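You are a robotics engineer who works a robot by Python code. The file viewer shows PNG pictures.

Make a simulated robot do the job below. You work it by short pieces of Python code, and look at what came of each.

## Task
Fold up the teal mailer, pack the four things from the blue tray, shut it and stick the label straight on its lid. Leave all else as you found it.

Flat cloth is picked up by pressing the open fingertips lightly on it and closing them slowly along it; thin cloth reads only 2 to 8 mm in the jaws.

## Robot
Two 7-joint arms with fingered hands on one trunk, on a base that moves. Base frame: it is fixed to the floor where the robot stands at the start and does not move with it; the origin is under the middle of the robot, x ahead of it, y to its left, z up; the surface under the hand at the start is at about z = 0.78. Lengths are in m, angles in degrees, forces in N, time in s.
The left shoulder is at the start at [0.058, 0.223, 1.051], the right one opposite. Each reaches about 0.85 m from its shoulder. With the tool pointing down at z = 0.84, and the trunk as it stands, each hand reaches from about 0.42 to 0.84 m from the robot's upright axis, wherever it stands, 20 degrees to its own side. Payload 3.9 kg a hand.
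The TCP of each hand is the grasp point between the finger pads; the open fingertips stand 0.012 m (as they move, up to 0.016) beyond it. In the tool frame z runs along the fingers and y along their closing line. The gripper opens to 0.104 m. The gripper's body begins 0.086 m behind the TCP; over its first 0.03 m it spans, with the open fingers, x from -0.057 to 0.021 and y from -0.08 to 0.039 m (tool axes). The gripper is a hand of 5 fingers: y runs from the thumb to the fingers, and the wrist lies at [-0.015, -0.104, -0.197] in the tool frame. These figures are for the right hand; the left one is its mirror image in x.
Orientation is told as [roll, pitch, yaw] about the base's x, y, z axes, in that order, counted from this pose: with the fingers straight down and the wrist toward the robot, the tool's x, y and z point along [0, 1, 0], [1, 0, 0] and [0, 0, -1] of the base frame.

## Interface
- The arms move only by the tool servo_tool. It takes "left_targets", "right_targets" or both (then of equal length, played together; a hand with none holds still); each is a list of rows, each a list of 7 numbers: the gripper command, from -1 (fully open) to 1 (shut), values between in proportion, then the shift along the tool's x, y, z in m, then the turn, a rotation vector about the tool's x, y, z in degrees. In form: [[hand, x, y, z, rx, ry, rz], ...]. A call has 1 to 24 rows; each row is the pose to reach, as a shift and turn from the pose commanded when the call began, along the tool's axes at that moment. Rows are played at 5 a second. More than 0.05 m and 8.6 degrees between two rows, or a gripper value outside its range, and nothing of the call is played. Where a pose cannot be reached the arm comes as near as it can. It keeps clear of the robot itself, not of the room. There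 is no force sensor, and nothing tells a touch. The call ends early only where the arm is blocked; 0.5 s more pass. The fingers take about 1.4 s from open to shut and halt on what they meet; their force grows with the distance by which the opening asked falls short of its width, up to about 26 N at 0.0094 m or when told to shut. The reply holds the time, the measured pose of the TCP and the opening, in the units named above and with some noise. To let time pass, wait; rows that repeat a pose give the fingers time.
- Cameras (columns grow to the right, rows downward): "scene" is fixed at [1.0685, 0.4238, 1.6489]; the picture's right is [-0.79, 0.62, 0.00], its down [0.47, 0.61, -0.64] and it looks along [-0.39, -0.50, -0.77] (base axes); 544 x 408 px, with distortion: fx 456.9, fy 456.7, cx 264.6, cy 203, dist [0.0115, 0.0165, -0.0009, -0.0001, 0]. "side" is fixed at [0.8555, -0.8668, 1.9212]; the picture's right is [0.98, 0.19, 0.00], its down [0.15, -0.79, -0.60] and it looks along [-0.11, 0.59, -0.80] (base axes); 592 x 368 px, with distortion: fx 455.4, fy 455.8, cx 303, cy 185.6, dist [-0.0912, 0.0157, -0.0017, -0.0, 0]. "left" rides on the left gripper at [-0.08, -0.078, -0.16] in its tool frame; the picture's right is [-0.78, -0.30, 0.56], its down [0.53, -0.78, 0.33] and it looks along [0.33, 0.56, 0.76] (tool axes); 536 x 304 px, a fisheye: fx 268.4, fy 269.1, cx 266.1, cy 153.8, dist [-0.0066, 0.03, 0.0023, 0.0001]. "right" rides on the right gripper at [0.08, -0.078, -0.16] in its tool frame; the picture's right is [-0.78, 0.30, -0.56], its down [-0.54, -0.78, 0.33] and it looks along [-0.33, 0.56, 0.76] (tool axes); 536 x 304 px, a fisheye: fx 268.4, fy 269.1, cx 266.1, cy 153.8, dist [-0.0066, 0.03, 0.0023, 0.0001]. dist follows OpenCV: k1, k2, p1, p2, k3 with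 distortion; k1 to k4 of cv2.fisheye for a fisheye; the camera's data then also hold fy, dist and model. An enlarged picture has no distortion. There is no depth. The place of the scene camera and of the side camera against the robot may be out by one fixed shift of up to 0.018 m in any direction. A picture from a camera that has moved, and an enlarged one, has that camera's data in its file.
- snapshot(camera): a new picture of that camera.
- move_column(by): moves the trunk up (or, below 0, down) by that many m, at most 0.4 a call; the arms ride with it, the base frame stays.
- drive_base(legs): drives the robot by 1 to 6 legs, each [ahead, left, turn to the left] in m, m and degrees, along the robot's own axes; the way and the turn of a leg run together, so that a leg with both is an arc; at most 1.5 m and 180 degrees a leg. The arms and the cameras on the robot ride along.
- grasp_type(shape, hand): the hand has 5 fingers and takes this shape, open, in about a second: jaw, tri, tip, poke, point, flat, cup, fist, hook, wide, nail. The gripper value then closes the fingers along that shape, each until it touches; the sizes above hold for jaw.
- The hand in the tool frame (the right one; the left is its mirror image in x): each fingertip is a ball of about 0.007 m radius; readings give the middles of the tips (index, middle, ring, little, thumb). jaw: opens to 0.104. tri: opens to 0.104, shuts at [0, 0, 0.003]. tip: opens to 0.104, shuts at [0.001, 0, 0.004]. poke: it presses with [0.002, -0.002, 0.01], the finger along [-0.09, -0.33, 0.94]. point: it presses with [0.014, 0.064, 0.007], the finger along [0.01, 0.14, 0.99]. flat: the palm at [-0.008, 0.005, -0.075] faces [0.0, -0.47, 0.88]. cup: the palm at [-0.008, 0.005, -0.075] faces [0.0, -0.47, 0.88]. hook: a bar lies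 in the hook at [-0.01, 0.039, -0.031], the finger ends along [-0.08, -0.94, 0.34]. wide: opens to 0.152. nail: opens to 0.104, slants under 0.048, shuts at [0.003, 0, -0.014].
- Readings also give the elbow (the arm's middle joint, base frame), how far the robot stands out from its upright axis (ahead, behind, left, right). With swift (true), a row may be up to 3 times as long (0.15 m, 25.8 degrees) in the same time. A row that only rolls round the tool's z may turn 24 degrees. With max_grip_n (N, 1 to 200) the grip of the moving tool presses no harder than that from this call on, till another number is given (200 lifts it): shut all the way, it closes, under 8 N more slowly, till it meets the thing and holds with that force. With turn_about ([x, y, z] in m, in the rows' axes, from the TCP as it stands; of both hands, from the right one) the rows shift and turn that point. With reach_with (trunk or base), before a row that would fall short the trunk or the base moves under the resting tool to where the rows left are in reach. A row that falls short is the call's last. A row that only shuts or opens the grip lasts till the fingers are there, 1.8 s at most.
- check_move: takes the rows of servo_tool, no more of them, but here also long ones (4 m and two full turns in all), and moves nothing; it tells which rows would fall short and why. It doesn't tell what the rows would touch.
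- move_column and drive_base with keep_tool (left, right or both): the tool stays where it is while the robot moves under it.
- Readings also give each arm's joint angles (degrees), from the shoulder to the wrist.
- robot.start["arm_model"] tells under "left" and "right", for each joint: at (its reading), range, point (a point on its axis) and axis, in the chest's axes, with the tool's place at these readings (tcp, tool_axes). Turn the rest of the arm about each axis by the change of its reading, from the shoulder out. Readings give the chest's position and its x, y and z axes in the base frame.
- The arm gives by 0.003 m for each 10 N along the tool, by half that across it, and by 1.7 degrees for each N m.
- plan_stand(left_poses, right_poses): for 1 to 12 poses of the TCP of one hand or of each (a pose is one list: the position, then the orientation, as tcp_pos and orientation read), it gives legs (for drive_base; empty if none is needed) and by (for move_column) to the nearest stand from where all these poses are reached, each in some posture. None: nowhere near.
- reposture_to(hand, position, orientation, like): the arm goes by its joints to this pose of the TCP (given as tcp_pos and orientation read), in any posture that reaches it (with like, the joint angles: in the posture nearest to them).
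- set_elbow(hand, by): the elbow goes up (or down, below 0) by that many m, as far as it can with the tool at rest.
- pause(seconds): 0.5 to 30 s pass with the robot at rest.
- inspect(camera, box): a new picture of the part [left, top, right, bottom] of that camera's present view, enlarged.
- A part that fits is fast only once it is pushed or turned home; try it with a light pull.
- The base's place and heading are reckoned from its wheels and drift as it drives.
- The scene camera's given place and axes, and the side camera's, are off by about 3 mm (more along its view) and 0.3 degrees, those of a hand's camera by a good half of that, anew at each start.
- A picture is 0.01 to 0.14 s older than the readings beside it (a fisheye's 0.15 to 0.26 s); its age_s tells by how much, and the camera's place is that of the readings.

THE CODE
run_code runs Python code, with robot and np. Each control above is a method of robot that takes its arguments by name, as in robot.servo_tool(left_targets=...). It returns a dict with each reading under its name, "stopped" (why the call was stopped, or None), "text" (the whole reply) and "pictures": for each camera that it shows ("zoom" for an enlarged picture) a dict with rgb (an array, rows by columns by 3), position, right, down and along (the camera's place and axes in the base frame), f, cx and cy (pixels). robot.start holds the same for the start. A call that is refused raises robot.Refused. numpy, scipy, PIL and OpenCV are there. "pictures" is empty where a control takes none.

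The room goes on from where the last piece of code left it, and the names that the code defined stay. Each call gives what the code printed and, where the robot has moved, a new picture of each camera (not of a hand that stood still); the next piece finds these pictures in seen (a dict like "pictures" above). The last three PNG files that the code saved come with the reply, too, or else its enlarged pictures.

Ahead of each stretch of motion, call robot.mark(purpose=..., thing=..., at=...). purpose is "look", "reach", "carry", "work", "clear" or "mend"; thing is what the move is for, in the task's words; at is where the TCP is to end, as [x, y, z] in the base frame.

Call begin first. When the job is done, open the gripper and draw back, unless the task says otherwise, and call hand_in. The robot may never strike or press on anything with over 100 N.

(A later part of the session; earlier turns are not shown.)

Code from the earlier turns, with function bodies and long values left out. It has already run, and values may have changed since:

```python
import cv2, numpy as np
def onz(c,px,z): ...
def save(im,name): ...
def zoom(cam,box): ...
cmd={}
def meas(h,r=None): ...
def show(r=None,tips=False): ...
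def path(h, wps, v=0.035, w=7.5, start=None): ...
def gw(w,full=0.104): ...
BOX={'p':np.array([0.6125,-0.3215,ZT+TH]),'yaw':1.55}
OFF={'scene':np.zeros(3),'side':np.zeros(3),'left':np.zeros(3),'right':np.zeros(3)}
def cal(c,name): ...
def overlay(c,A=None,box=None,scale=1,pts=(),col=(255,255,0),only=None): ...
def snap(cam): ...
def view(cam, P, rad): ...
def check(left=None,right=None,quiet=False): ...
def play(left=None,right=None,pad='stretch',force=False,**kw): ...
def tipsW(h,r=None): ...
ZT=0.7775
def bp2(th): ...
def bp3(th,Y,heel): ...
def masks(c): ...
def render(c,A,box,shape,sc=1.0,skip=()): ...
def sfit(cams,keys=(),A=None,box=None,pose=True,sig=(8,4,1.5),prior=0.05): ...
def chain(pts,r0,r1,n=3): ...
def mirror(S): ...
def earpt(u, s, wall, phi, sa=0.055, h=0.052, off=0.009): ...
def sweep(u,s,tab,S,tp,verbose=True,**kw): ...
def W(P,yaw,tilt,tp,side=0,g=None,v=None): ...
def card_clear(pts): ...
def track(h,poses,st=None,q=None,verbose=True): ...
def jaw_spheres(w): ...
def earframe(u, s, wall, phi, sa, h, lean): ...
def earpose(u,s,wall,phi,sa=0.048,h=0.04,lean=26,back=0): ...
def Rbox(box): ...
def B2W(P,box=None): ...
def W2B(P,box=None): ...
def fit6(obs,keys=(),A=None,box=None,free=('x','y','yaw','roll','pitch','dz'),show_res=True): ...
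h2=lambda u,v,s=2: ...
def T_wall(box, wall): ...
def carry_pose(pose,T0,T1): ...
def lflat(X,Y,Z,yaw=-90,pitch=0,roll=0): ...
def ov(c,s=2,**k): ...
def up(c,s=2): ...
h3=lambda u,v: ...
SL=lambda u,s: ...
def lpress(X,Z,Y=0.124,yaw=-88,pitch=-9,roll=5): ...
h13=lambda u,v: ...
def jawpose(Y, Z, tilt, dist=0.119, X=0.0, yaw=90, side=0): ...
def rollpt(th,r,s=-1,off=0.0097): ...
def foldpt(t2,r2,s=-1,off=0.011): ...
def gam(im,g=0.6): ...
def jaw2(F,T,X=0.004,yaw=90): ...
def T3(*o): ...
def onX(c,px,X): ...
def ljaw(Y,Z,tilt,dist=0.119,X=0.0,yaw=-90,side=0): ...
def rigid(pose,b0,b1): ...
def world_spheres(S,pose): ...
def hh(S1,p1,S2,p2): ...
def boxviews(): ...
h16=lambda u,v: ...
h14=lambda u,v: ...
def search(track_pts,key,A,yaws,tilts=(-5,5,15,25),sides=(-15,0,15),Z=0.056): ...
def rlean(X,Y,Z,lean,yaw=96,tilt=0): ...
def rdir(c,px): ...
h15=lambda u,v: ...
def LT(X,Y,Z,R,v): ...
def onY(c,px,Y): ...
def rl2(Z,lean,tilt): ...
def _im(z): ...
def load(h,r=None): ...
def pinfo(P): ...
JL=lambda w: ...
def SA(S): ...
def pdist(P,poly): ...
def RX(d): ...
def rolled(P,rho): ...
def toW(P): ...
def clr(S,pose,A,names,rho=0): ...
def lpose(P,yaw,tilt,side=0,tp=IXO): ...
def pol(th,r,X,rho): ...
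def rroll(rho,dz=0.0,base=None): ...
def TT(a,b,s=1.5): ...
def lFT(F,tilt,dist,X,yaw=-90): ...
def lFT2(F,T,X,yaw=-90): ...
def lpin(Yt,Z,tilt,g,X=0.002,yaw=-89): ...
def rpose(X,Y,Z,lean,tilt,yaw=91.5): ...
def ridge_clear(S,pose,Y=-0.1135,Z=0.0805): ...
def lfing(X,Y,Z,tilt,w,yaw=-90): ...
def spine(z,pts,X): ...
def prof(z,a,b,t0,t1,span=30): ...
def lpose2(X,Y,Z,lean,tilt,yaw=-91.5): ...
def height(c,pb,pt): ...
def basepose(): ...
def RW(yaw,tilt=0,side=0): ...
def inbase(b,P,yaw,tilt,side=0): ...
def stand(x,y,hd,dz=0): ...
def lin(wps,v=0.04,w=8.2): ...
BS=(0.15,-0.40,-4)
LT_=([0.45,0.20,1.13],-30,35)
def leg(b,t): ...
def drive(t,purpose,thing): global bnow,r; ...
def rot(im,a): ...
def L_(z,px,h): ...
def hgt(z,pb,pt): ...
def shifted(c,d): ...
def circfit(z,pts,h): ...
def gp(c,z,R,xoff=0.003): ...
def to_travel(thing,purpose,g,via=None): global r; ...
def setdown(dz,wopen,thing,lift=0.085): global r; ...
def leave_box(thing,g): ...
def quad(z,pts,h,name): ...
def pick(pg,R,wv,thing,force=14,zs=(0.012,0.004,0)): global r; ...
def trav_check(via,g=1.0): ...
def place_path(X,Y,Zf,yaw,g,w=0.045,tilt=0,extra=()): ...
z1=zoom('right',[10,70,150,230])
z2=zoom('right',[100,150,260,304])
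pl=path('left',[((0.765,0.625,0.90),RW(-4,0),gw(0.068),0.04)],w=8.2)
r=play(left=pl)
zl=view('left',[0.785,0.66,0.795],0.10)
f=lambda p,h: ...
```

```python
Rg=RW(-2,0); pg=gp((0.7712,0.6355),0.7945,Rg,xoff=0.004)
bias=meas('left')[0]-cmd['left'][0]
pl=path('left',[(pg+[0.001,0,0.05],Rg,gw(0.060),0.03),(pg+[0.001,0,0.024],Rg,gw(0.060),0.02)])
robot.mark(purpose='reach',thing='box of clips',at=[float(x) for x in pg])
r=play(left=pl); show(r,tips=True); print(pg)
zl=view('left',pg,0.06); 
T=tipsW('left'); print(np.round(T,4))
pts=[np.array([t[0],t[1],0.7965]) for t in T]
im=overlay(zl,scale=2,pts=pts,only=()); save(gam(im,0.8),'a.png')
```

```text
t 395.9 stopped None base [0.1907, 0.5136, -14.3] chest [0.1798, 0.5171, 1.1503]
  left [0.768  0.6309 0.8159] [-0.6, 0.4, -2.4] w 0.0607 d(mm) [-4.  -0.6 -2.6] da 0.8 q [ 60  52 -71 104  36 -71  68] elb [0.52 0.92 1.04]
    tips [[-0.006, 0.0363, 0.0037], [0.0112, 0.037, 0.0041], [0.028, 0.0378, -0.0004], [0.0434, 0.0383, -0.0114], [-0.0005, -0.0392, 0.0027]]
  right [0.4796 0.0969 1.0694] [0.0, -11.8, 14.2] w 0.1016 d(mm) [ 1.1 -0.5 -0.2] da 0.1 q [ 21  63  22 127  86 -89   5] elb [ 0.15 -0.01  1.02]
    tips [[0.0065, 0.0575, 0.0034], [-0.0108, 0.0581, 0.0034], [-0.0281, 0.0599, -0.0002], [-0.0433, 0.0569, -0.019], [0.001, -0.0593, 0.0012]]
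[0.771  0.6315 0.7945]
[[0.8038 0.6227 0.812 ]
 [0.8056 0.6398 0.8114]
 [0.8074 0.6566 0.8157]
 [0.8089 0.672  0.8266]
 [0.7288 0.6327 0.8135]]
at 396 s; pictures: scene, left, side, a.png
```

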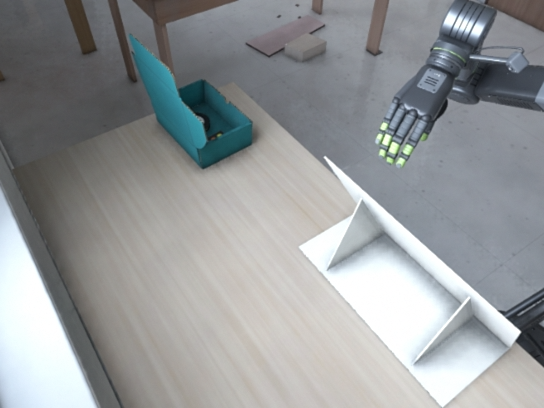

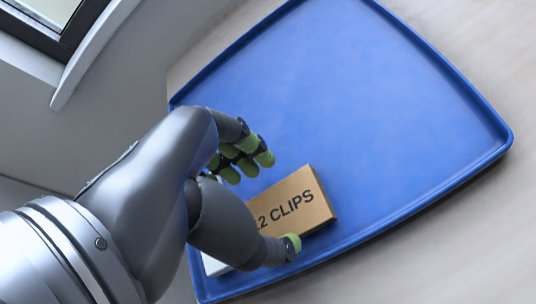

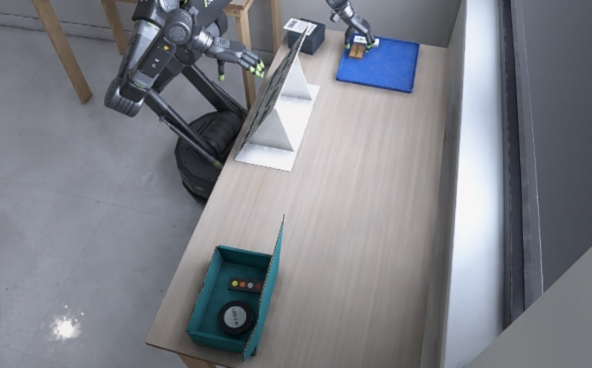

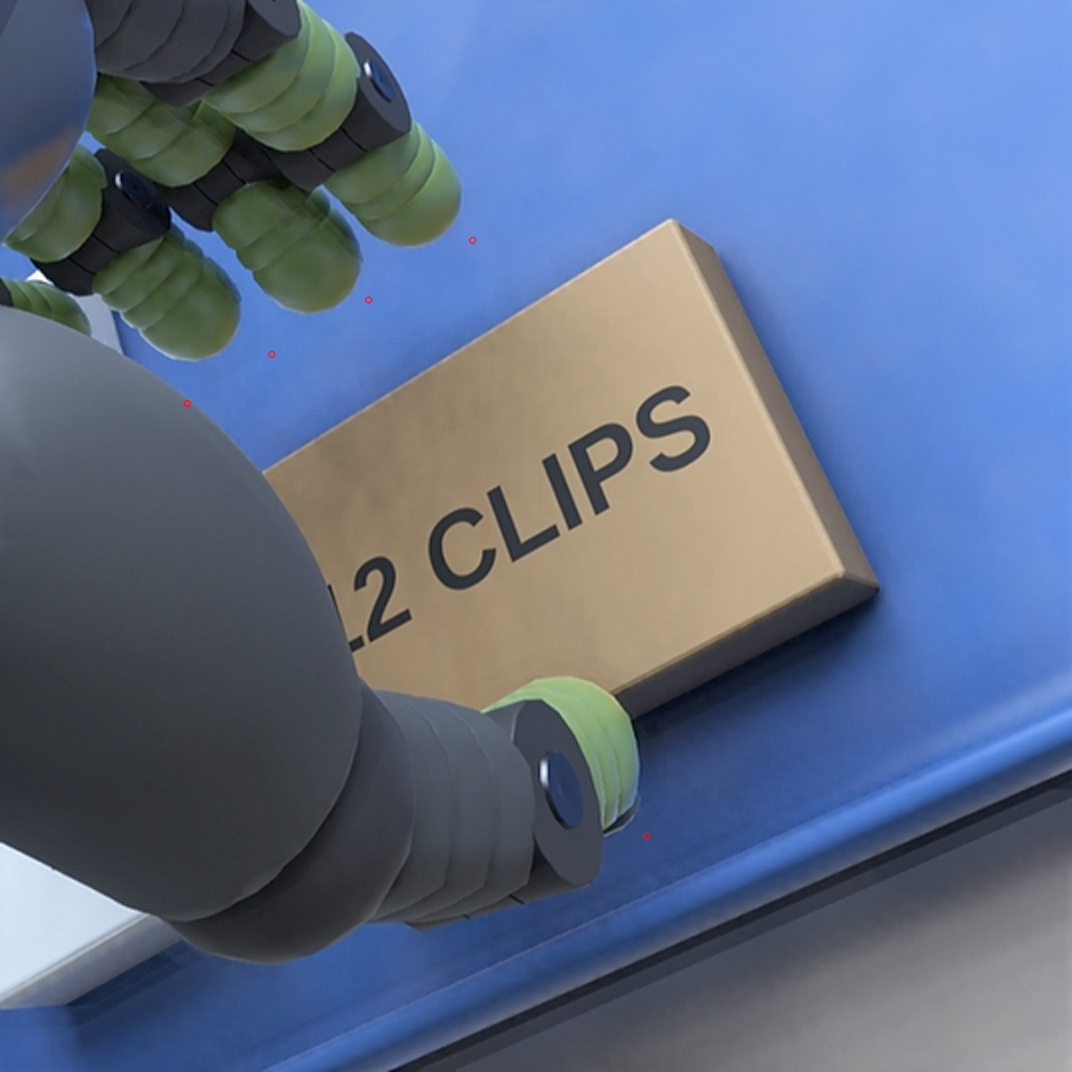

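```python
f=lambda p,h: onz(zl,np.array(p)/2-0.25,h).round(4)
for p in [(268,470),(672,219),(843,573),(615,692)]: print(p,f(p,0.7965))
print('bottom',f((879,592),0.784),f((635,718),0.784))
for h in (0.796,0.800): print('rim',h,[f(p,h) for p in [(500,995),(750,875),(1000,748)]])
```

```text
(268, 470) [0.7926 0.663  0.7965]
(672, 219) [0.7898 0.5979 0.7965]
(843, 573) [0.7426 0.5999 0.7965]
(615, 692) [0.7438 0.6295 0.7965]
bottom [0.7425 0.6003 0.784 ] [0.7438 0.6336 0.784 ]
rim 0.796 [array([0.7217, 0.6566, 0.796 ]), array([0.7207, 0.6239, 0.796 ]), array([0.7204, 0.5943, 0.796 ])]
rim 0.8 [array([0.721 , 0.6543, 0.8   ]), array([0.72  , 0.6224, 0.8   ]), array([0.7197, 0.5935, 0.8   ])]
at 396 s; pictures: none, as the robot has not moved
```

```python
pg=np.array([0.7712,0.6305,0.7940])
pick(pg,Rg,0.060,'box of clips',force=14)
```

```text
t 397.5 stopped None base [0.1907, 0.5136, -14.3] chest [0.1798, 0.5179, 1.1508]
  left [0.7731 0.6293 0.796 ] [-0.6, 0.0, -2.4] w 0.0485 d(mm) [-2.1 -1.8  1. ] da 0.7 q [ 58  50 -71 101  33 -68  69] elb [0.51 0.91 1.03]
    tips [[-0.0065, 0.0314, 0.0042], [0.0111, 0.0299, 0.0048], [0.0282, 0.0284, 0.0001], [0.0428, 0.0309, -0.0124], [0.0001, -0.033, 0.0033]]
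  right [0.478  0.0967 1.0703] [0.0, -11.8, 14.2] w 0.1016 d(mm) [-0.5 -0.7  0.7] da 0.1 q [ 21  63  22 127  86 -89   5] elb [ 0.15 -0.01  1.02]
    tips [[0.0065, 0.0575, 0.0034], [-0.0108, 0.0581, 0.0034], [-0.0281, 0.0599, -0.0002], [-0.0433, 0.0569, -0.019], [0.001, -0.0593, 0.0012]]
t 399.6 stopped None base [0.1907, 0.5136, -14.3] chest [0.1801, 0.5185, 1.1506]
  left [0.7719 0.6306 0.8424] [-0.6, 0.4, -2.4] w 0.0427 d(mm) [-3.3 -0.5 -2.6] da 0.8 q [ 63  52 -70 105  38 -73  67] elb [0.52 0.91 1.04]
    tips [[-0.0052, 0.0277, 0.004], [0.0109, 0.028, 0.0036], [0.028, 0.0273, 0.0002], [0.0429, 0.0222, -0.0125], [-0.0018, -0.0327, 0.0022]]
  right [0.4785 0.0967 1.0703] [0.0, -11.8, 14.2] w 0.1016 d(mm) [ 0.  -0.7  0.7] da 0.1 q [ 21  63  22 127  86 -89   5] elb [ 0.15 -0.01  1.02]
    tips [[0.0065, 0.0575, 0.0034], [-0.0108, 0.0581, 0.0034], [-0.0281, 0.0599, -0.0002], [-0.0433, 0.0569, -0.019], [0.001, -0.0593, 0.0012]]
at 400 s; pictures: scene, left, side, a.png, b.png
```

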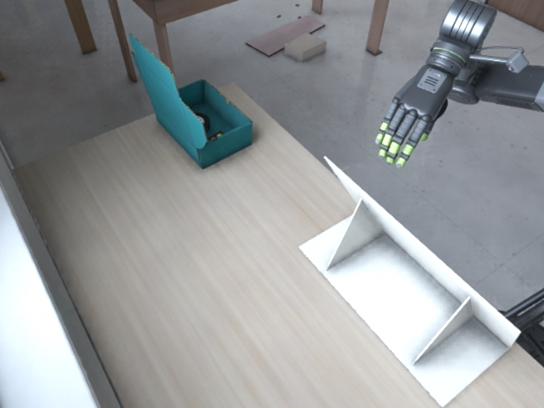

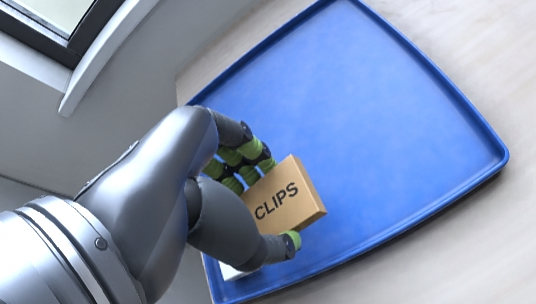

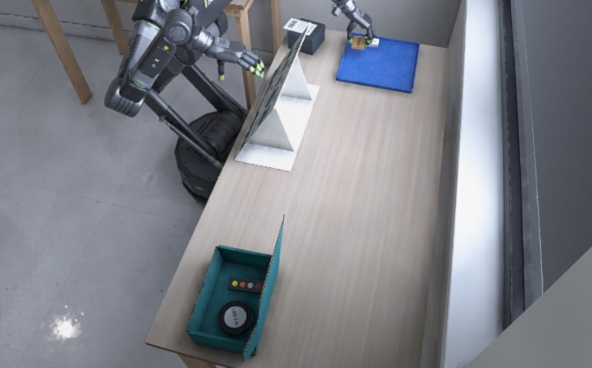

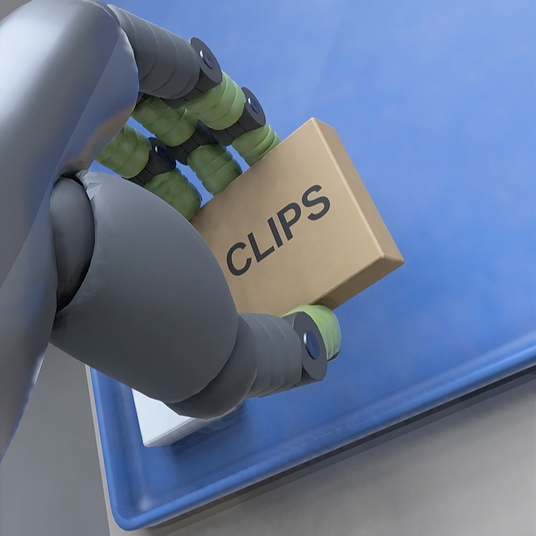

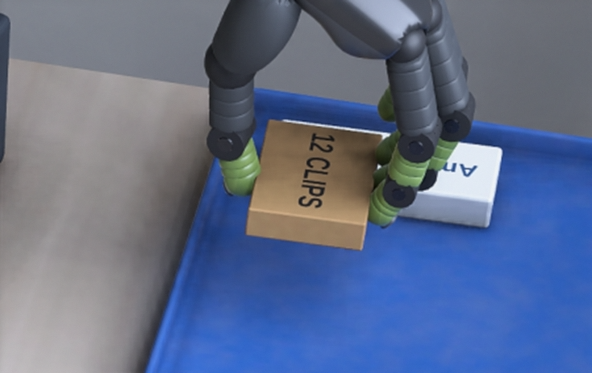

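```python
via=[((0.765,0.625,0.93),RW(-8,6),1.0,0.035)]
to_travel('box of clips','carry',1.0,via=via)
assert r['left_width']>0.038
drive(BS,'carry','box of clips')
zl=view('left',toW([0,0,0.06]),0.17); zr=view('right',toW([0,0,0.06]),0.17)
bl,_=sfit([zl],keys=()); br,_=sfit([zr],keys=()); bb,_=sfit([zl,zr],keys=())
save(overlay(zl,scale=2,only=('F','B','iL','iR','lid')),'a.png')
```

```text
t 402.6 stopped None base [0.1907, 0.5136, -14.3] chest [0.1798, 0.5182, 1.1515]
  left [0.6747 0.5963 1.1284] [-0.8, -35.0, -43.9] w 0.0425 d(mm) [-1.5  0.  -1.6] da 0.1 q [ 74  78 -50 134  65 -44  38] elb [0.44 1.01 1.13]
  right [0.4775 0.0985 1.0707] [0.0, -11.9, 14.2] w 0.1016 d(mm) [-1.   1.1  1.1] da 0.0 q [ 21  63  22 127  86 -89   5] elb [ 0.15 -0.01  1.02]
leg [ 0.105 -0.91  10.3  ]
t 407.5 stopped None base [0.1666, -0.3812, -3.7] chest [0.1481, -0.3818, 1.1516]
  left [ 0.6219 -0.2139  1.1288] [-0.8, -34.9, -33.1] w 0.0425 d(mm) [0. 0. 0.] da 0.0 q [ 74  78 -50 134  65 -44  38] elb [0.31 0.15 1.14]
  right [ 0.5198 -0.7399  1.071 ] [0.1, -11.9, 25.1] w 0.1016 d(mm) [0. 0. 0.] da 0.0 q [ 21  63  22 127  86 -89   5] elb [ 0.21 -0.9   1.02]
sfit [ 0.6074 -0.46    0.7802] -0.88 {} cost 2158
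sfit [ 0.6063 -0.4535  0.7802] -1.04 {} cost 1138
sfit [ 0.606  -0.4574  0.7802] -0.38 {} cost 4260
at 407 s; pictures: scene, right, left, side, a.png
```

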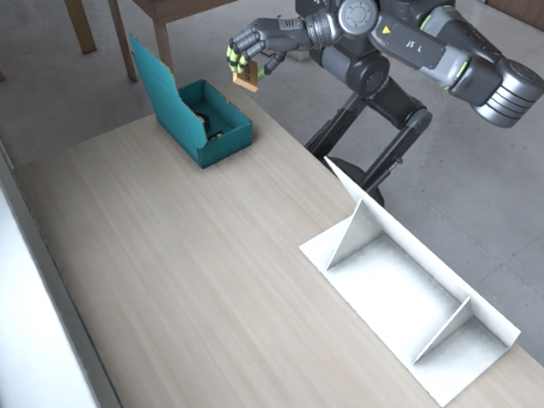

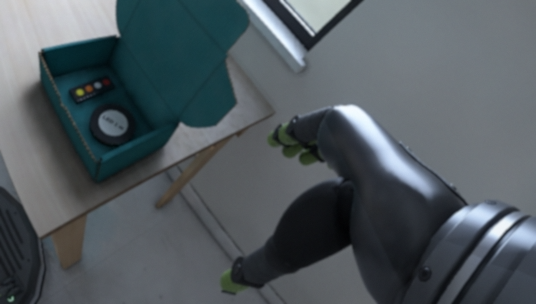

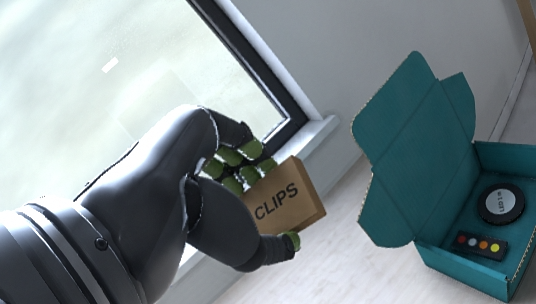

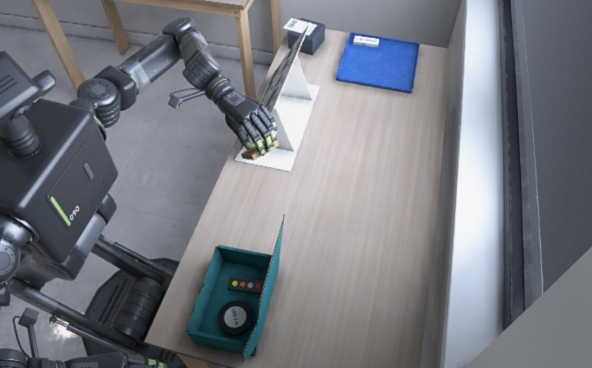

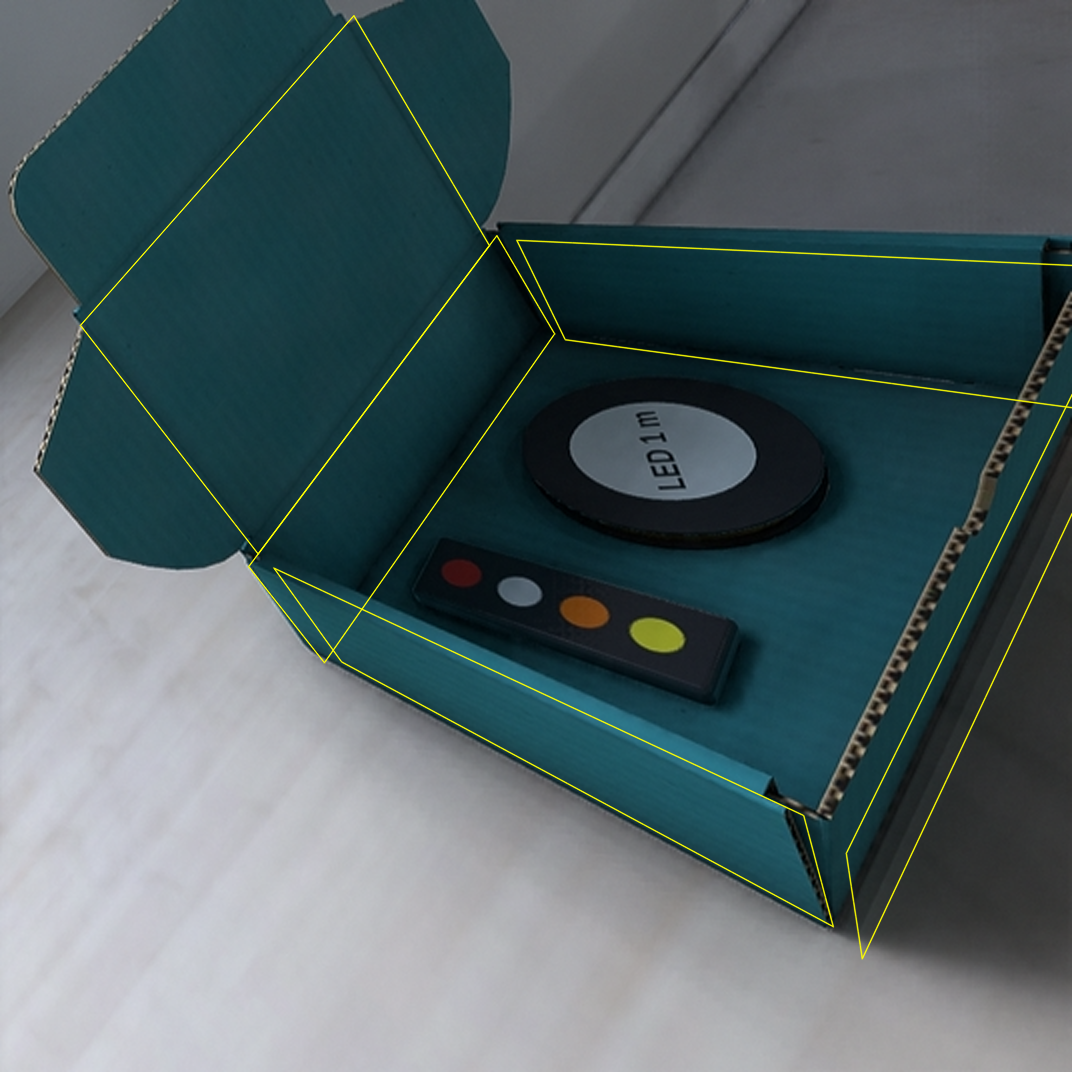

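```python
OFF0={k:np.array(v,float).copy() for k,v in OFF.items()}; print(OFF0)
DRIFT=np.zeros(3)
def redrift(d):
    global DRIFT,BOX
    d=np.array([d[0],d[1],0.]); DRIFT=DRIFT+d
    for k in ('scene','side'): OFF[k]=OFF0[k]+DRIFT
    BOX['p']=BOX['p']+d; print('DRIFT',DRIFT.round(4),BOX)
redrift((0.0064,-0.002))
pts=[(524,450),(660,378),(826,465),(700,533),(580,510),(780,412)]
c,dm=circfit(zl,np.array(pts)/2,ZT+0.0144); print('reel',W2B([c[0],c[1],ZT]).round(4),dm)
print('remote',[W2B(onz(zl,np.array(p)/2,ZT+0.0124)).round(4) for p in [(442,538),(741,620),(712,692),(414,592)]])
ex=[(np.array([0.004+dx,dy,0.004]),0.008) for dx in (-0.03,0,0.03) for dy in (-0.018,0.018)]
pl=place_path(0.004,-0.034,0.0142+0.013,-88,1.0,w=0.060,tilt=0,extra=ex); print(check(pl))
```

```text
{'scene': array([-0.0031, -0.0007,  0.    ]), 'side': array([ 0.0012, -0.0103,  0.    ]), 'left': array([0., 0., 0.]), 'right': array([0., 0., 0.])}
DRIFT [ 0.0064 -0.002   0.    ] {'p': array([ 0.6065, -0.456 ,  0.7802]), 'yaw': -1.0643503831118672}
reel [ 0.0072 -0.0432  0.    ] 0.0886
remote [array([0.0566, 0.0362, 0.0124]), array([-0.0367,  0.0261,  0.0124]), array([-0.0391,  0.0595,  0.0124]), array([0.0536, 0.0694, 0.0124])]
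13 [(117, 'tuck'), (89, 'tuck'), (65, 'tuck'), (51, 'tuck'), (51, 'tuck'), (52, 'tuck'), (53, 'lid'), (47, 'lid'), (42, 'lid'), (37, 'lid'), (26, 'iR'), (19, 'iR'), (13, 'iR'), (13, 'iR')] {'oL': 92, 'iL': 86, 'iR': 13, 'F': 49, 'B': 27, 'wL': 44, 'wR': 35, 'lid': 27, 'tuck': 37, 'tab': 15}
card 0.0675337705786681
True
at 407 s; pictures: scene, side
```

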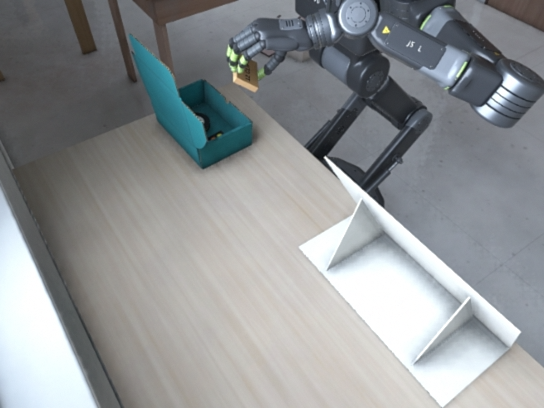

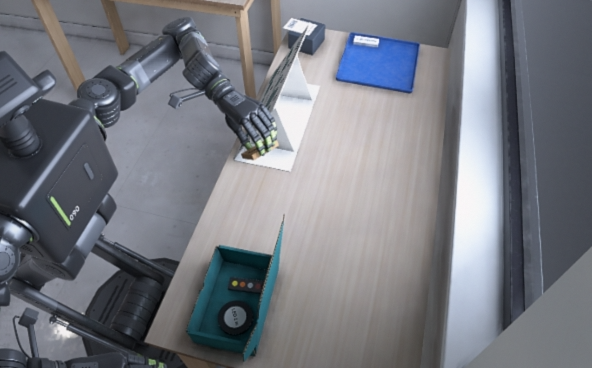

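```python
robot.mark(purpose='carry',thing='box of clips',at=[float(x) for x in pl[-1][0]])
r=play(left=pl); show(r); print('tcp box',np.round(W2B(meas('left')[0]),4))
zs=view('side',toW([0,-0.03,0.03]),0.11); save(gam(zs['rgb'],0.7),'a.png')
zl=view('left',meas('left')[0],0.08); save(gam(zl['rgb'],0.7),'b.png')
```

```text
t 411.0 stopped None base [0.1665, -0.381, -3.7] chest [0.1495, -0.3819, 1.1518]
  left [ 0.61   -0.4905  0.82  ] [-0.2, -0.2, -89.3] w 0.0425 d(mm) [ 0.2 -0.5  1.3] da 0.4 q [ 69  16 -80  84  81 -56 -24] elb [ 0.5  -0.11  1.02]
  right [ 0.5205 -0.7382  1.069 ] [0.0, -11.8, 24.9] w 0.1016 d(mm) [ 0.7  1.7 -2. ] da 0.3 q [ 20  63  22 127  85 -89   5] elb [ 0.21 -0.9   1.02]
tcp box [ 0.0042 -0.0345  0.0425]
at 411 s; pictures: scene, left, side, a.png, b.png
```

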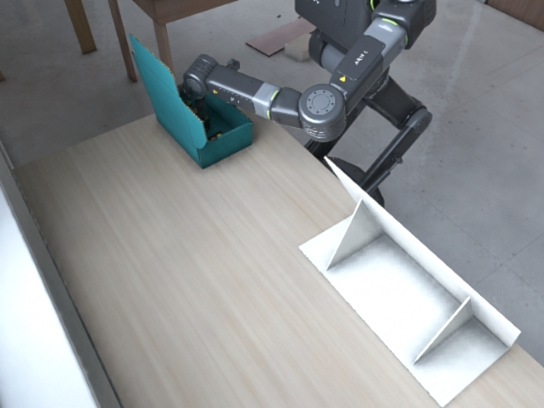

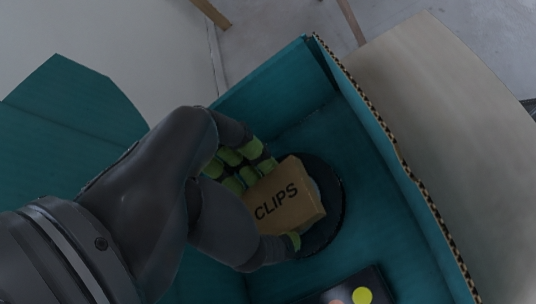

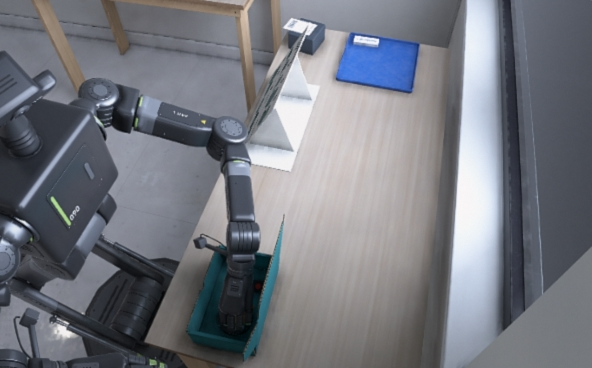

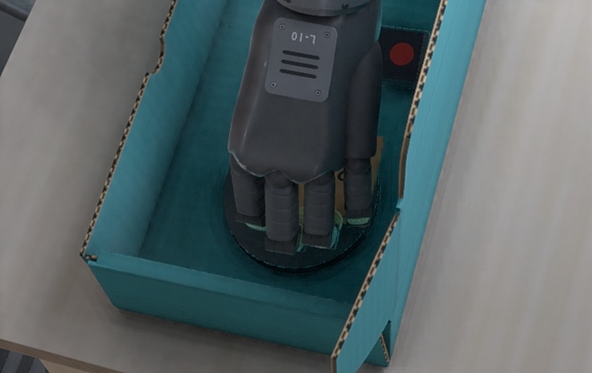

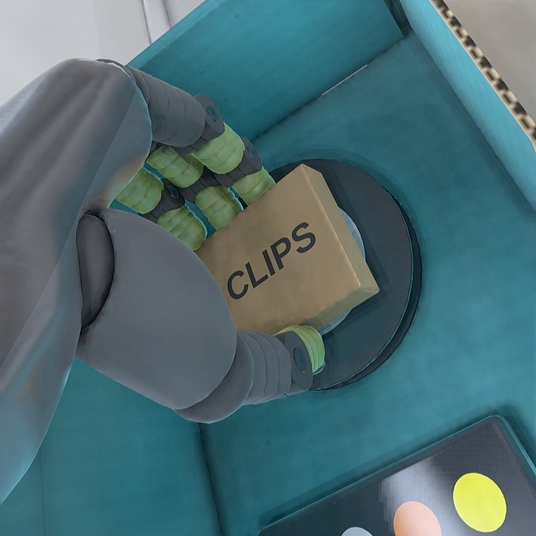

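```python
pz,Rp=setdown(0.013,0.058,'box of clips')
zl=view('left',meas('left')[0],0.08); save(gam(zl['rgb'],0.7),'b.png')
```

```text
t 412.5 stopped None base [0.1665, -0.3809, -3.7] chest [0.1495, -0.3819, 1.1518]
  left [ 0.6111 -0.4907  0.8089] [-0.2, -0.2, -89.3] w 0.0578 d(mm) [ 1.3 -0.7  3.2] da 0.4 q [ 68  16 -80  83  81 -55 -25] elb [ 0.5  -0.11  1.02]
  right [ 0.5205 -0.7382  1.069 ] [0.0, -11.8, 24.9] w 0.1016 d(mm) [ 0.7  1.7 -2. ] da 0.3 q [ 20  63  22 127  85 -89   5] elb [ 0.21 -0.9   1.02]
tcp box [ 0.0053 -0.0346  0.0314]
at 413 s; pictures: scene, left, side, b.png
```

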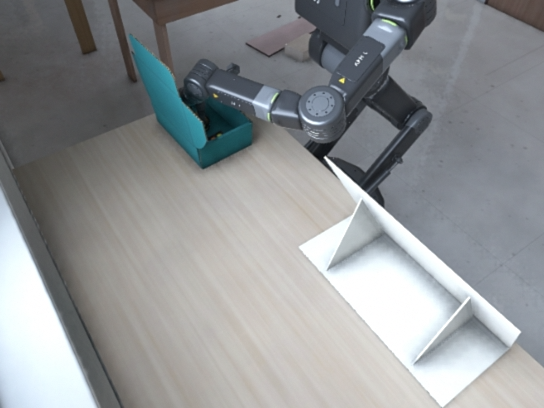

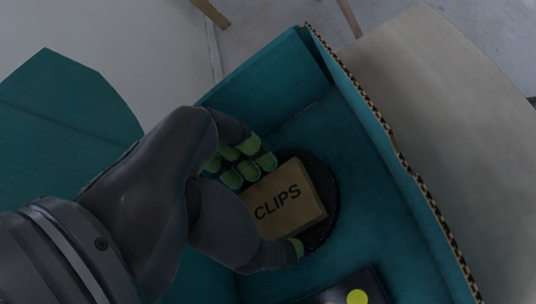

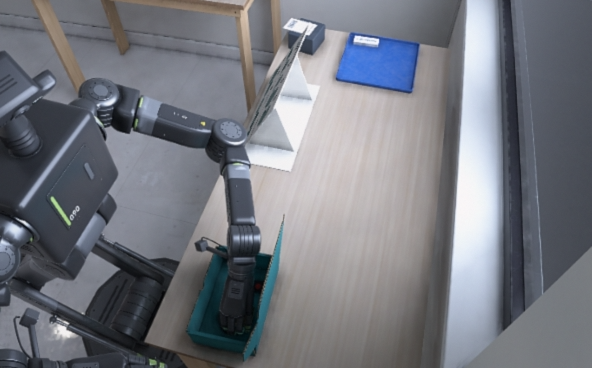

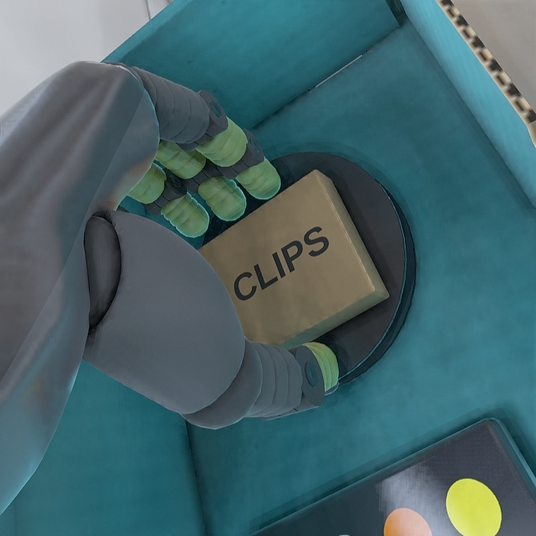

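```python
leave_box('box of clips',gw(0.055))
s2=cal(snap('side'),'side')
for p in [(60,33),(150,42),(200,46),(275,52)]: print(onz(s2,p,0.0).round(2))
zs=view('side',toW([0,0.0,0.03]),0.14); save(gam(zs['rgb'],0.7),'a.png')
save(gam(up(zoom('side',[230,0,470,110]),2),0.8),'b.png')
for st_ in [(0.197,0.512,-15),(0.24,0.48,-15),(0.24,0.50,-25),(0.22,0.50,-10)]:
    print(st_)
    pT=inbase(st_,*LT_)
    for yaw in (-92,):
        ps=path('left',[((0.79,0.70,0.90),RW(yaw,0),0,0.05),((0.80,0.711,0.795),RW(yaw,0),0,0.06)],w=12,start=pT+(0,))
        track('left',[q[:2] for q in ps],st=stand(*st_),q=r['left_joint angles'])
```

```text
t 416.8 stopped None base [0.1665, -0.381, -3.7] chest [0.1495, -0.3786, 1.15]
  left [ 0.6297 -0.2071  1.1293] [-0.6, -34.8, -33.8] w 0.0562 d(mm) [ 1.2  3.3 -0.7] da 0.3 q [ 73  78 -49 132  67 -44  35] elb [0.31 0.15 1.13]
  right [ 0.5207 -0.7373  1.0703] [0.0, -11.8, 24.9] w 0.1016 d(mm) [ 0.9  2.6 -0.7] da 0.3 q [ 21  63  22 127  86 -89   5] elb [ 0.21 -0.9   1.02]
[-1.43  1.57  0.  ]
[-0.71  1.57  0.  ]
[-0.34  1.59  0.  ]
[0.19 1.61 0.  ]
(0.197, 0.512, -15)
  e 0.000 0.0 [ 70.  77. -51. 124.  84. -41.   9.] elb [0.44 1.01 1.12] wr [0.6  0.76 1.21] card 0.320
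  e 0.000 0.0 [ 67.  75. -51. 115.  99. -45. -14.] elb [0.45 1.   1.11] wr [0.64 0.78 1.19] card 0.327
  e 0.000 0.0 [ 65.  71. -51. 105. 106. -54. -31.] elb [0.46 0.99 1.1 ] wr [0.69 0.79 1.17] card 0.335
  e 0.000 0.0 [ 65.  65. -53.  94. 109. -63. -45.] elb [0.48 0.97 1.09] wr [0.73 0.8  1.15] card 0.344
  e 0.000 0.0 [ 67.  60. -55.  82. 109. -73. -56.] elb [0.51 0.95 1.08] wr [0.77 0.8  1.12] card 0.354
  e 0.000 0.0 [ 69.  53. -58.  69. 107. -81. -68.] elb [0.53 0.92 1.07] wr [0.81 0.8  1.1 ] card 0.363
  e 0.000 0.0 [ 65.  51. -59.  64. 106. -78. -74.] elb [0.53 0.91 1.05] wr [0.82 0.81 1.04] card 0.366
  e 0.000 0.0 [ 61.  48. -60.  57. 106. -75. -81.] elb [0.53 0.9  1.03] wr [0.82 0.81 0.99] card 0.371
(0.24, 0.48, -15)
  e 0.000 0.0 [ 70.  79. -51. 125.  85. -40.   9.] elb [0.47 0.98 1.13] wr [0.63 0.74 1.21] card 0.294
  e 0.000 0.0 [ 66.  79. -51. 118. 101. -44. -15.] elb [0.47 0.98 1.12] wr [0.67 0.76 1.19] card 0.309
  e 0.000 0.0 [ 63.  76. -51. 109. 110. -52. -32.] elb [0.48 0.97 1.11] wr [0.71 0.78 1.17] card 0.324
  e 0.000 0.0 [ 63.  72. -52. 100. 113. -61. -46.] elb [0.5  0.96 1.1 ] wr [0.74 0.79 1.15] card 0.338
  e 0.000 0.0 [ 63.  68. -54.  91. 112. -70. -57.] elb [0.52 0.95 1.09] wr [0.78 0.8  1.12] card 0.351
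  e 0.000 0.0 [ 64.  63. -57.  81. 110. -79. -67.] elb [0.54 0.93 1.08] wr [0.81 0.8  1.1 ] card 0.358
  e 0.000 0.0 [ 60.  61. -58.  76. 110. -75. -73.] elb [0.54 0.92 1.06] wr [0.82 0.81 1.04] card 0.356
  e 0.000 0.0 [ 56.  58. -59.  70. 109. -72. -79.] elb [0.54 0.91 1.04] wr [0.82 0.81 0.99] card 0.354
(0.24, 0.5, -25)
  e 0.000 0.0 [ 70.  82. -51. 128.  83. -39.  14.] elb [0.55 0.96 1.13] wr [0.66 0.69 1.22] card 0.258
  e 0.000 0.0 [ 67.  85. -52. 123.  99. -39.  -7.] elb [0.53 0.97 1.14] wr [0.69 0.72 1.2 ] card 0.275
  e 0.000 0.0 [ 64.  86. -53. 117. 110. -43. -25.] elb [0.53 0.98 1.14] wr [0.71 0.74 1.18] card 0.293
  e 0.000 0.0 [ 62.  86. -55. 111. 117. -49. -39.] elb [0.53 0.98 1.14] wr [0.74 0.76 1.16] card 0.311
  e 0.000 0.0 [ 60.  85. -56. 105. 119. -56. -49.] elb [0.53 0.97 1.13] wr [0.76 0.78 1.14] card 0.329
  e 0.000 0.0 [ 59.  83. -57.  98. 119. -63. -58.] elb [0.54 0.97 1.12] wr [0.79 0.79 1.12] card 0.337
  e 0.000 0.0 [ 59.  80. -59.  91. 117. -70. -66.] elb [0.55 0.96 1.11] wr [0.81 0.8  1.1 ] card 0.337
  e 0.000 0.0 [ 54.  78. -61.  87. 118. -65. -72.] elb [0.55 0.95 1.1 ] wr [0.82 0.81 1.04] card 0.337
  e 0.000 0.0 [ 50.  74. -63.  81. 119. -61. -78.] elb [0.56 0.94 1.08] wr [0.82 0.81 0.99] card 0.337
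(0.22, 0.5, -10)
  e 0.000 0.0 [ 70.  76. -51. 124.  84. -41.   9.] elb [0.42 1.01 1.12] wr [0.6  0.78 1.21] card 0.335
  e 0.000 0.0 [ 67.  73. -51. 115.  98. -46. -14.] elb [0.44 1.   1.11] wr [0.64 0.8  1.19] card 0.341
  e 0.000 0.0 [ 66.  68. -52. 105. 105. -54. -31.] elb [0.46 0.99 1.1 ] wr [0.69 0.81 1.17] card 0.346
  e 0.000 0.0 [ 67.  62. -53.  94. 108. -64. -44.] elb [0.48 0.97 1.08] wr [0.73 0.81 1.15] card 0.352
  e 0.000 0.0 [ 68.  56. -56.  83. 108. -74. -56.] elb [0.5  0.95 1.07] wr [0.77 0.81 1.12] card 0.358
  e 0.000 0.0 [ 70.  49. -60.  70. 106. -82. -68.] elb [0.53 0.92 1.07] wr [0.81 0.8  1.1 ] card 0.363
  e 0.000 0.0 [ 66.  47. -60.  65. 105. -79. -74.] elb [0.53 0.91 1.05] wr [0.82 0.81 1.04] card 0.366
  e 0.000 0.0 [ 63.  44. -61.  58. 105. -76. -81.] elb [0.53 0.89 1.03] wr [0.82 0.81 0.99] card 0.371
at 417 s; pictures: scene, left, side, a.png, b.png
```

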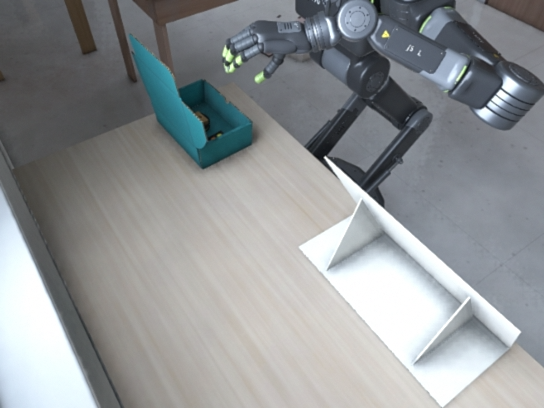

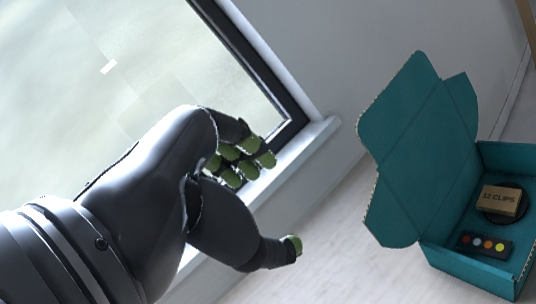

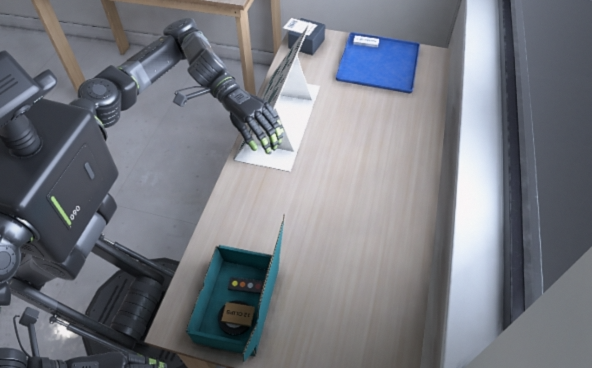

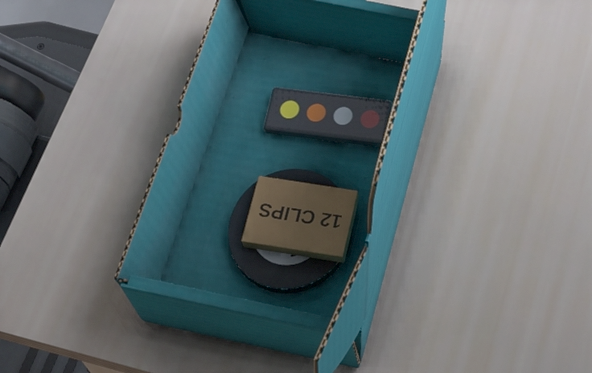

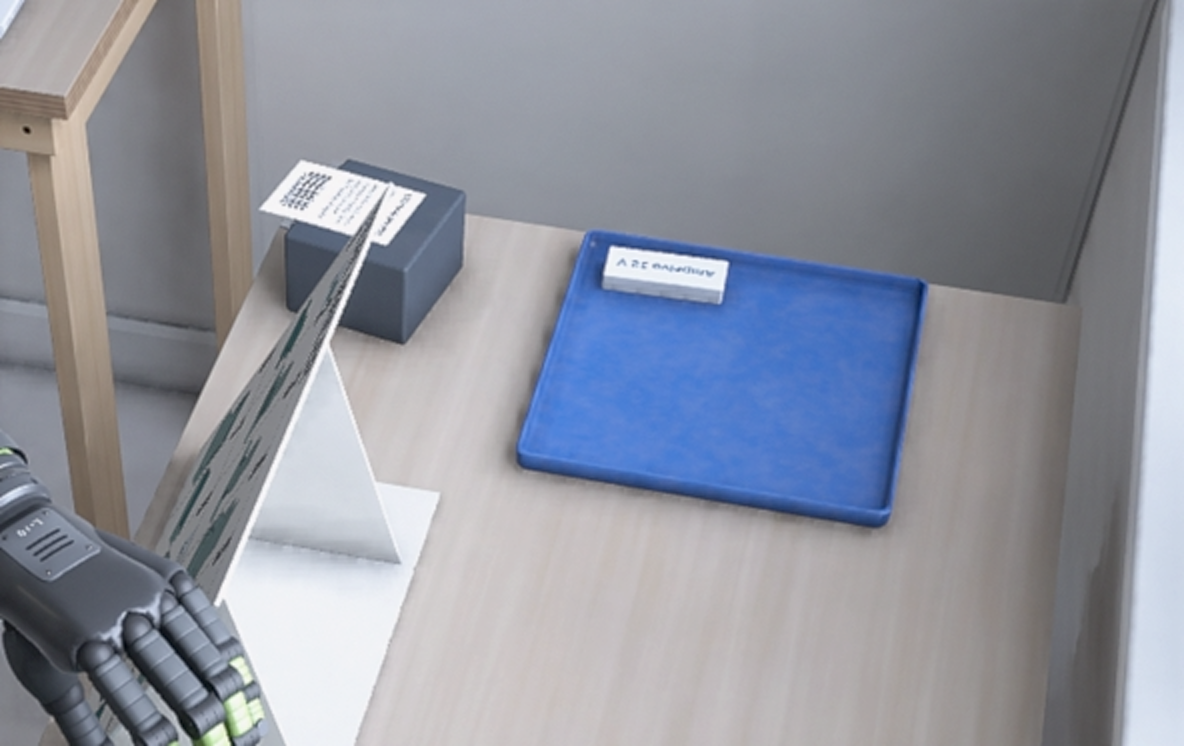

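```python
drive((0.208,0.505,-15),'reach','white Ampelvo box')
Rg=RW(-92,0)
pl=path('left',[((0.797,0.715,0.895),Rg,gw(0.052),0.04)],w=8.2)
robot.mark(purpose='reach',thing='white Ampelvo box',at=[0.80,0.711,0.795])
r=play(left=pl); show(r)
zl=view('left',[0.80,0.71,0.795],0.10); save(gam(up(zl,2),0.8),'a.png')
```

```text
leg [ -0.103   0.882 -11.3  ]
t 421.8 stopped None base [0.1949, 0.504, -14.3] chest [0.1792, 0.5061, 1.1505]
  left [0.6838 0.588  1.1298] [-0.6, -34.9, -44.6] w 0.0562 d(mm) [0. 0. 0.] da 0.0 q [ 73  78 -49 132  67 -44  35] elb [0.44 1.   1.13]
  right [0.4777 0.0872 1.07  ] [0.1, -11.9, 14.3] w 0.1016 d(mm) [0. 0. 0.] da 0.0 q [ 21  63  22 127  86 -89   5] elb [ 0.15 -0.02  1.02]
t 424.0 stopped None base [0.1948, 0.5041, -14.3] chest [0.1804, 0.5068, 1.1506]
  left [0.795  0.718  0.8921] [-0.6, -0.7, -92.2] w 0.053 d(mm) [-2.   3.  -2.9] da 0.9 q [ 70  54 -60  64 109 -82 -73] elb [0.52 0.91 1.08]
  right [0.4781 0.087  1.0707] [0.1, -11.8, 14.3] w 0.1016 d(mm) [ 0.4 -0.2  0.7] da 0.1 q [ 21  63  22 127  86 -89   5] elb [ 0.15 -0.02  1.02]
at 424 s; pictures: scene, right, left, side, a.png
```

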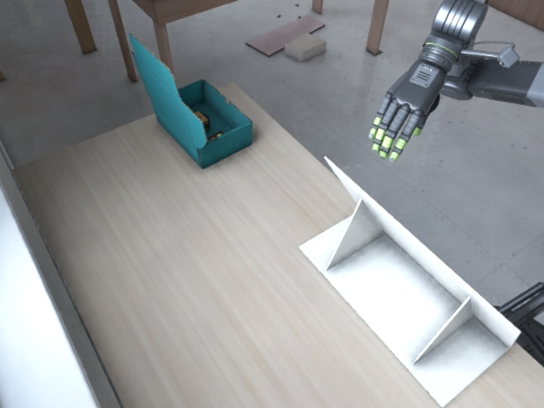

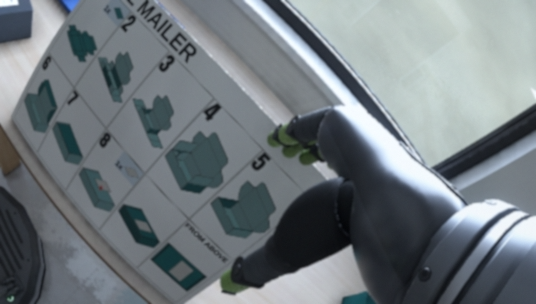

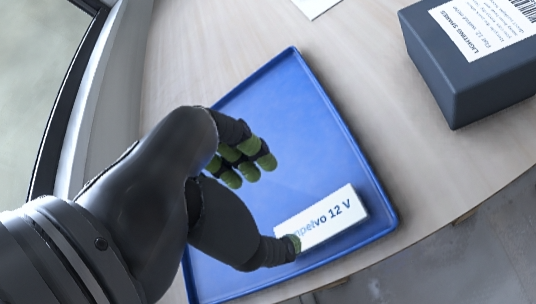

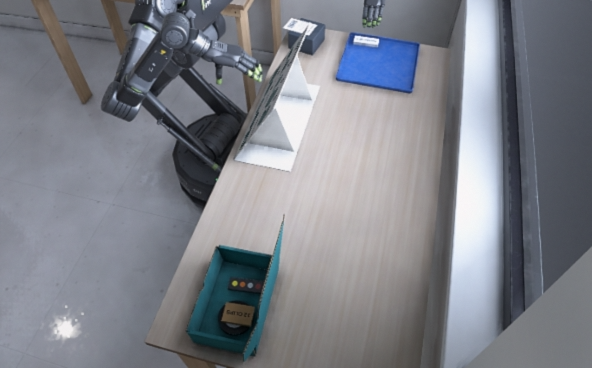

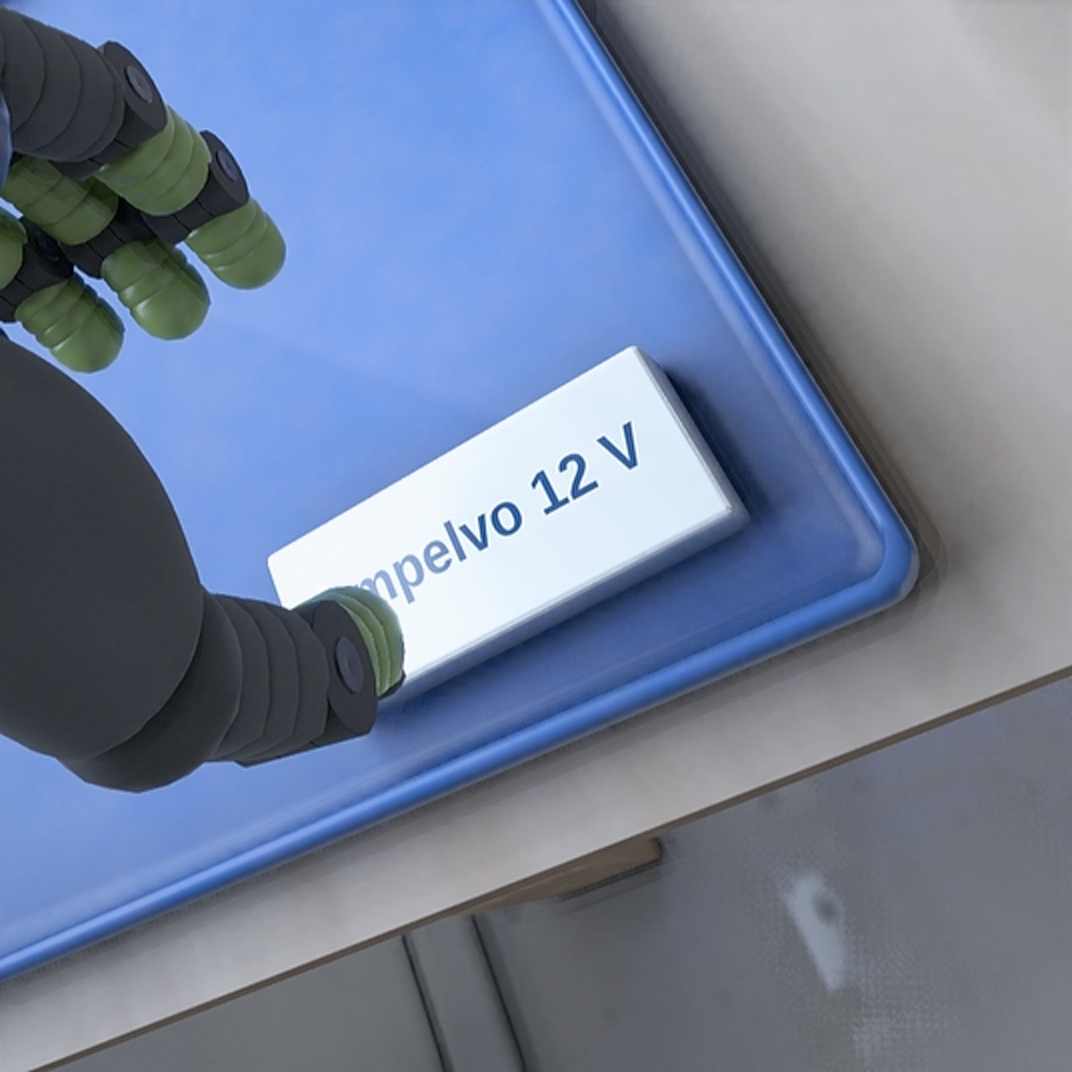

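```python
f=lambda p,h: onz(zl,np.array(p)/2-0.25,h).round(4)
for p in [(267,558),(635,346),(733,510),(408,681)]: print(p,f(p,0.799))
print('bottom',f((750,519),0.784),f((392,702),0.784))
for h in (0.796,0.800): print('rim',h,[f(p,h) for p in [(200,877),(500,752),(800,627)]], [f(p,h) for p in [(600,40),(760,315),(870,490)]])
LZ1=zoom('left',[380,0,536,140]); save(up(LZ1,2),'a.png'); LF1=snap('left')
SZ1=cal(zoom('side',[275,10,335,62]),'side'); save(up(SZ1,2),'b.png'); DR1=DRIFT.copy()
```

```text
(267, 558) [0.8498 0.697  0.799 ]
(635, 346) [0.7519 0.6994 0.799 ]
(733, 510) [0.7525 0.7374 0.799 ]
(408, 681) [0.8287 0.7363 0.799 ]
bottom [0.7525 0.7368 0.784 ] [0.8406 0.7349 0.784 ]
rim 0.796 [array([0.8944, 0.7509, 0.796 ]), array([0.8173, 0.756 , 0.796 ]), array([0.7538, 0.7602, 0.796 ])] [array([0.7217, 0.6297, 0.796 ]), array([0.7279, 0.7062, 0.796 ]), array([0.7298, 0.7451, 0.796 ])]
rim 0.8 [array([0.8917, 0.7516, 0.8   ]), array([0.8158, 0.7566, 0.8   ]), array([0.7532, 0.7608, 0.8   ])] [array([0.7217, 0.6323, 0.8   ]), array([0.7278, 0.7077, 0.8   ]), array([0.7297, 0.7459, 0.8   ])]
at 424 s; pictures: a.png, b.png
```

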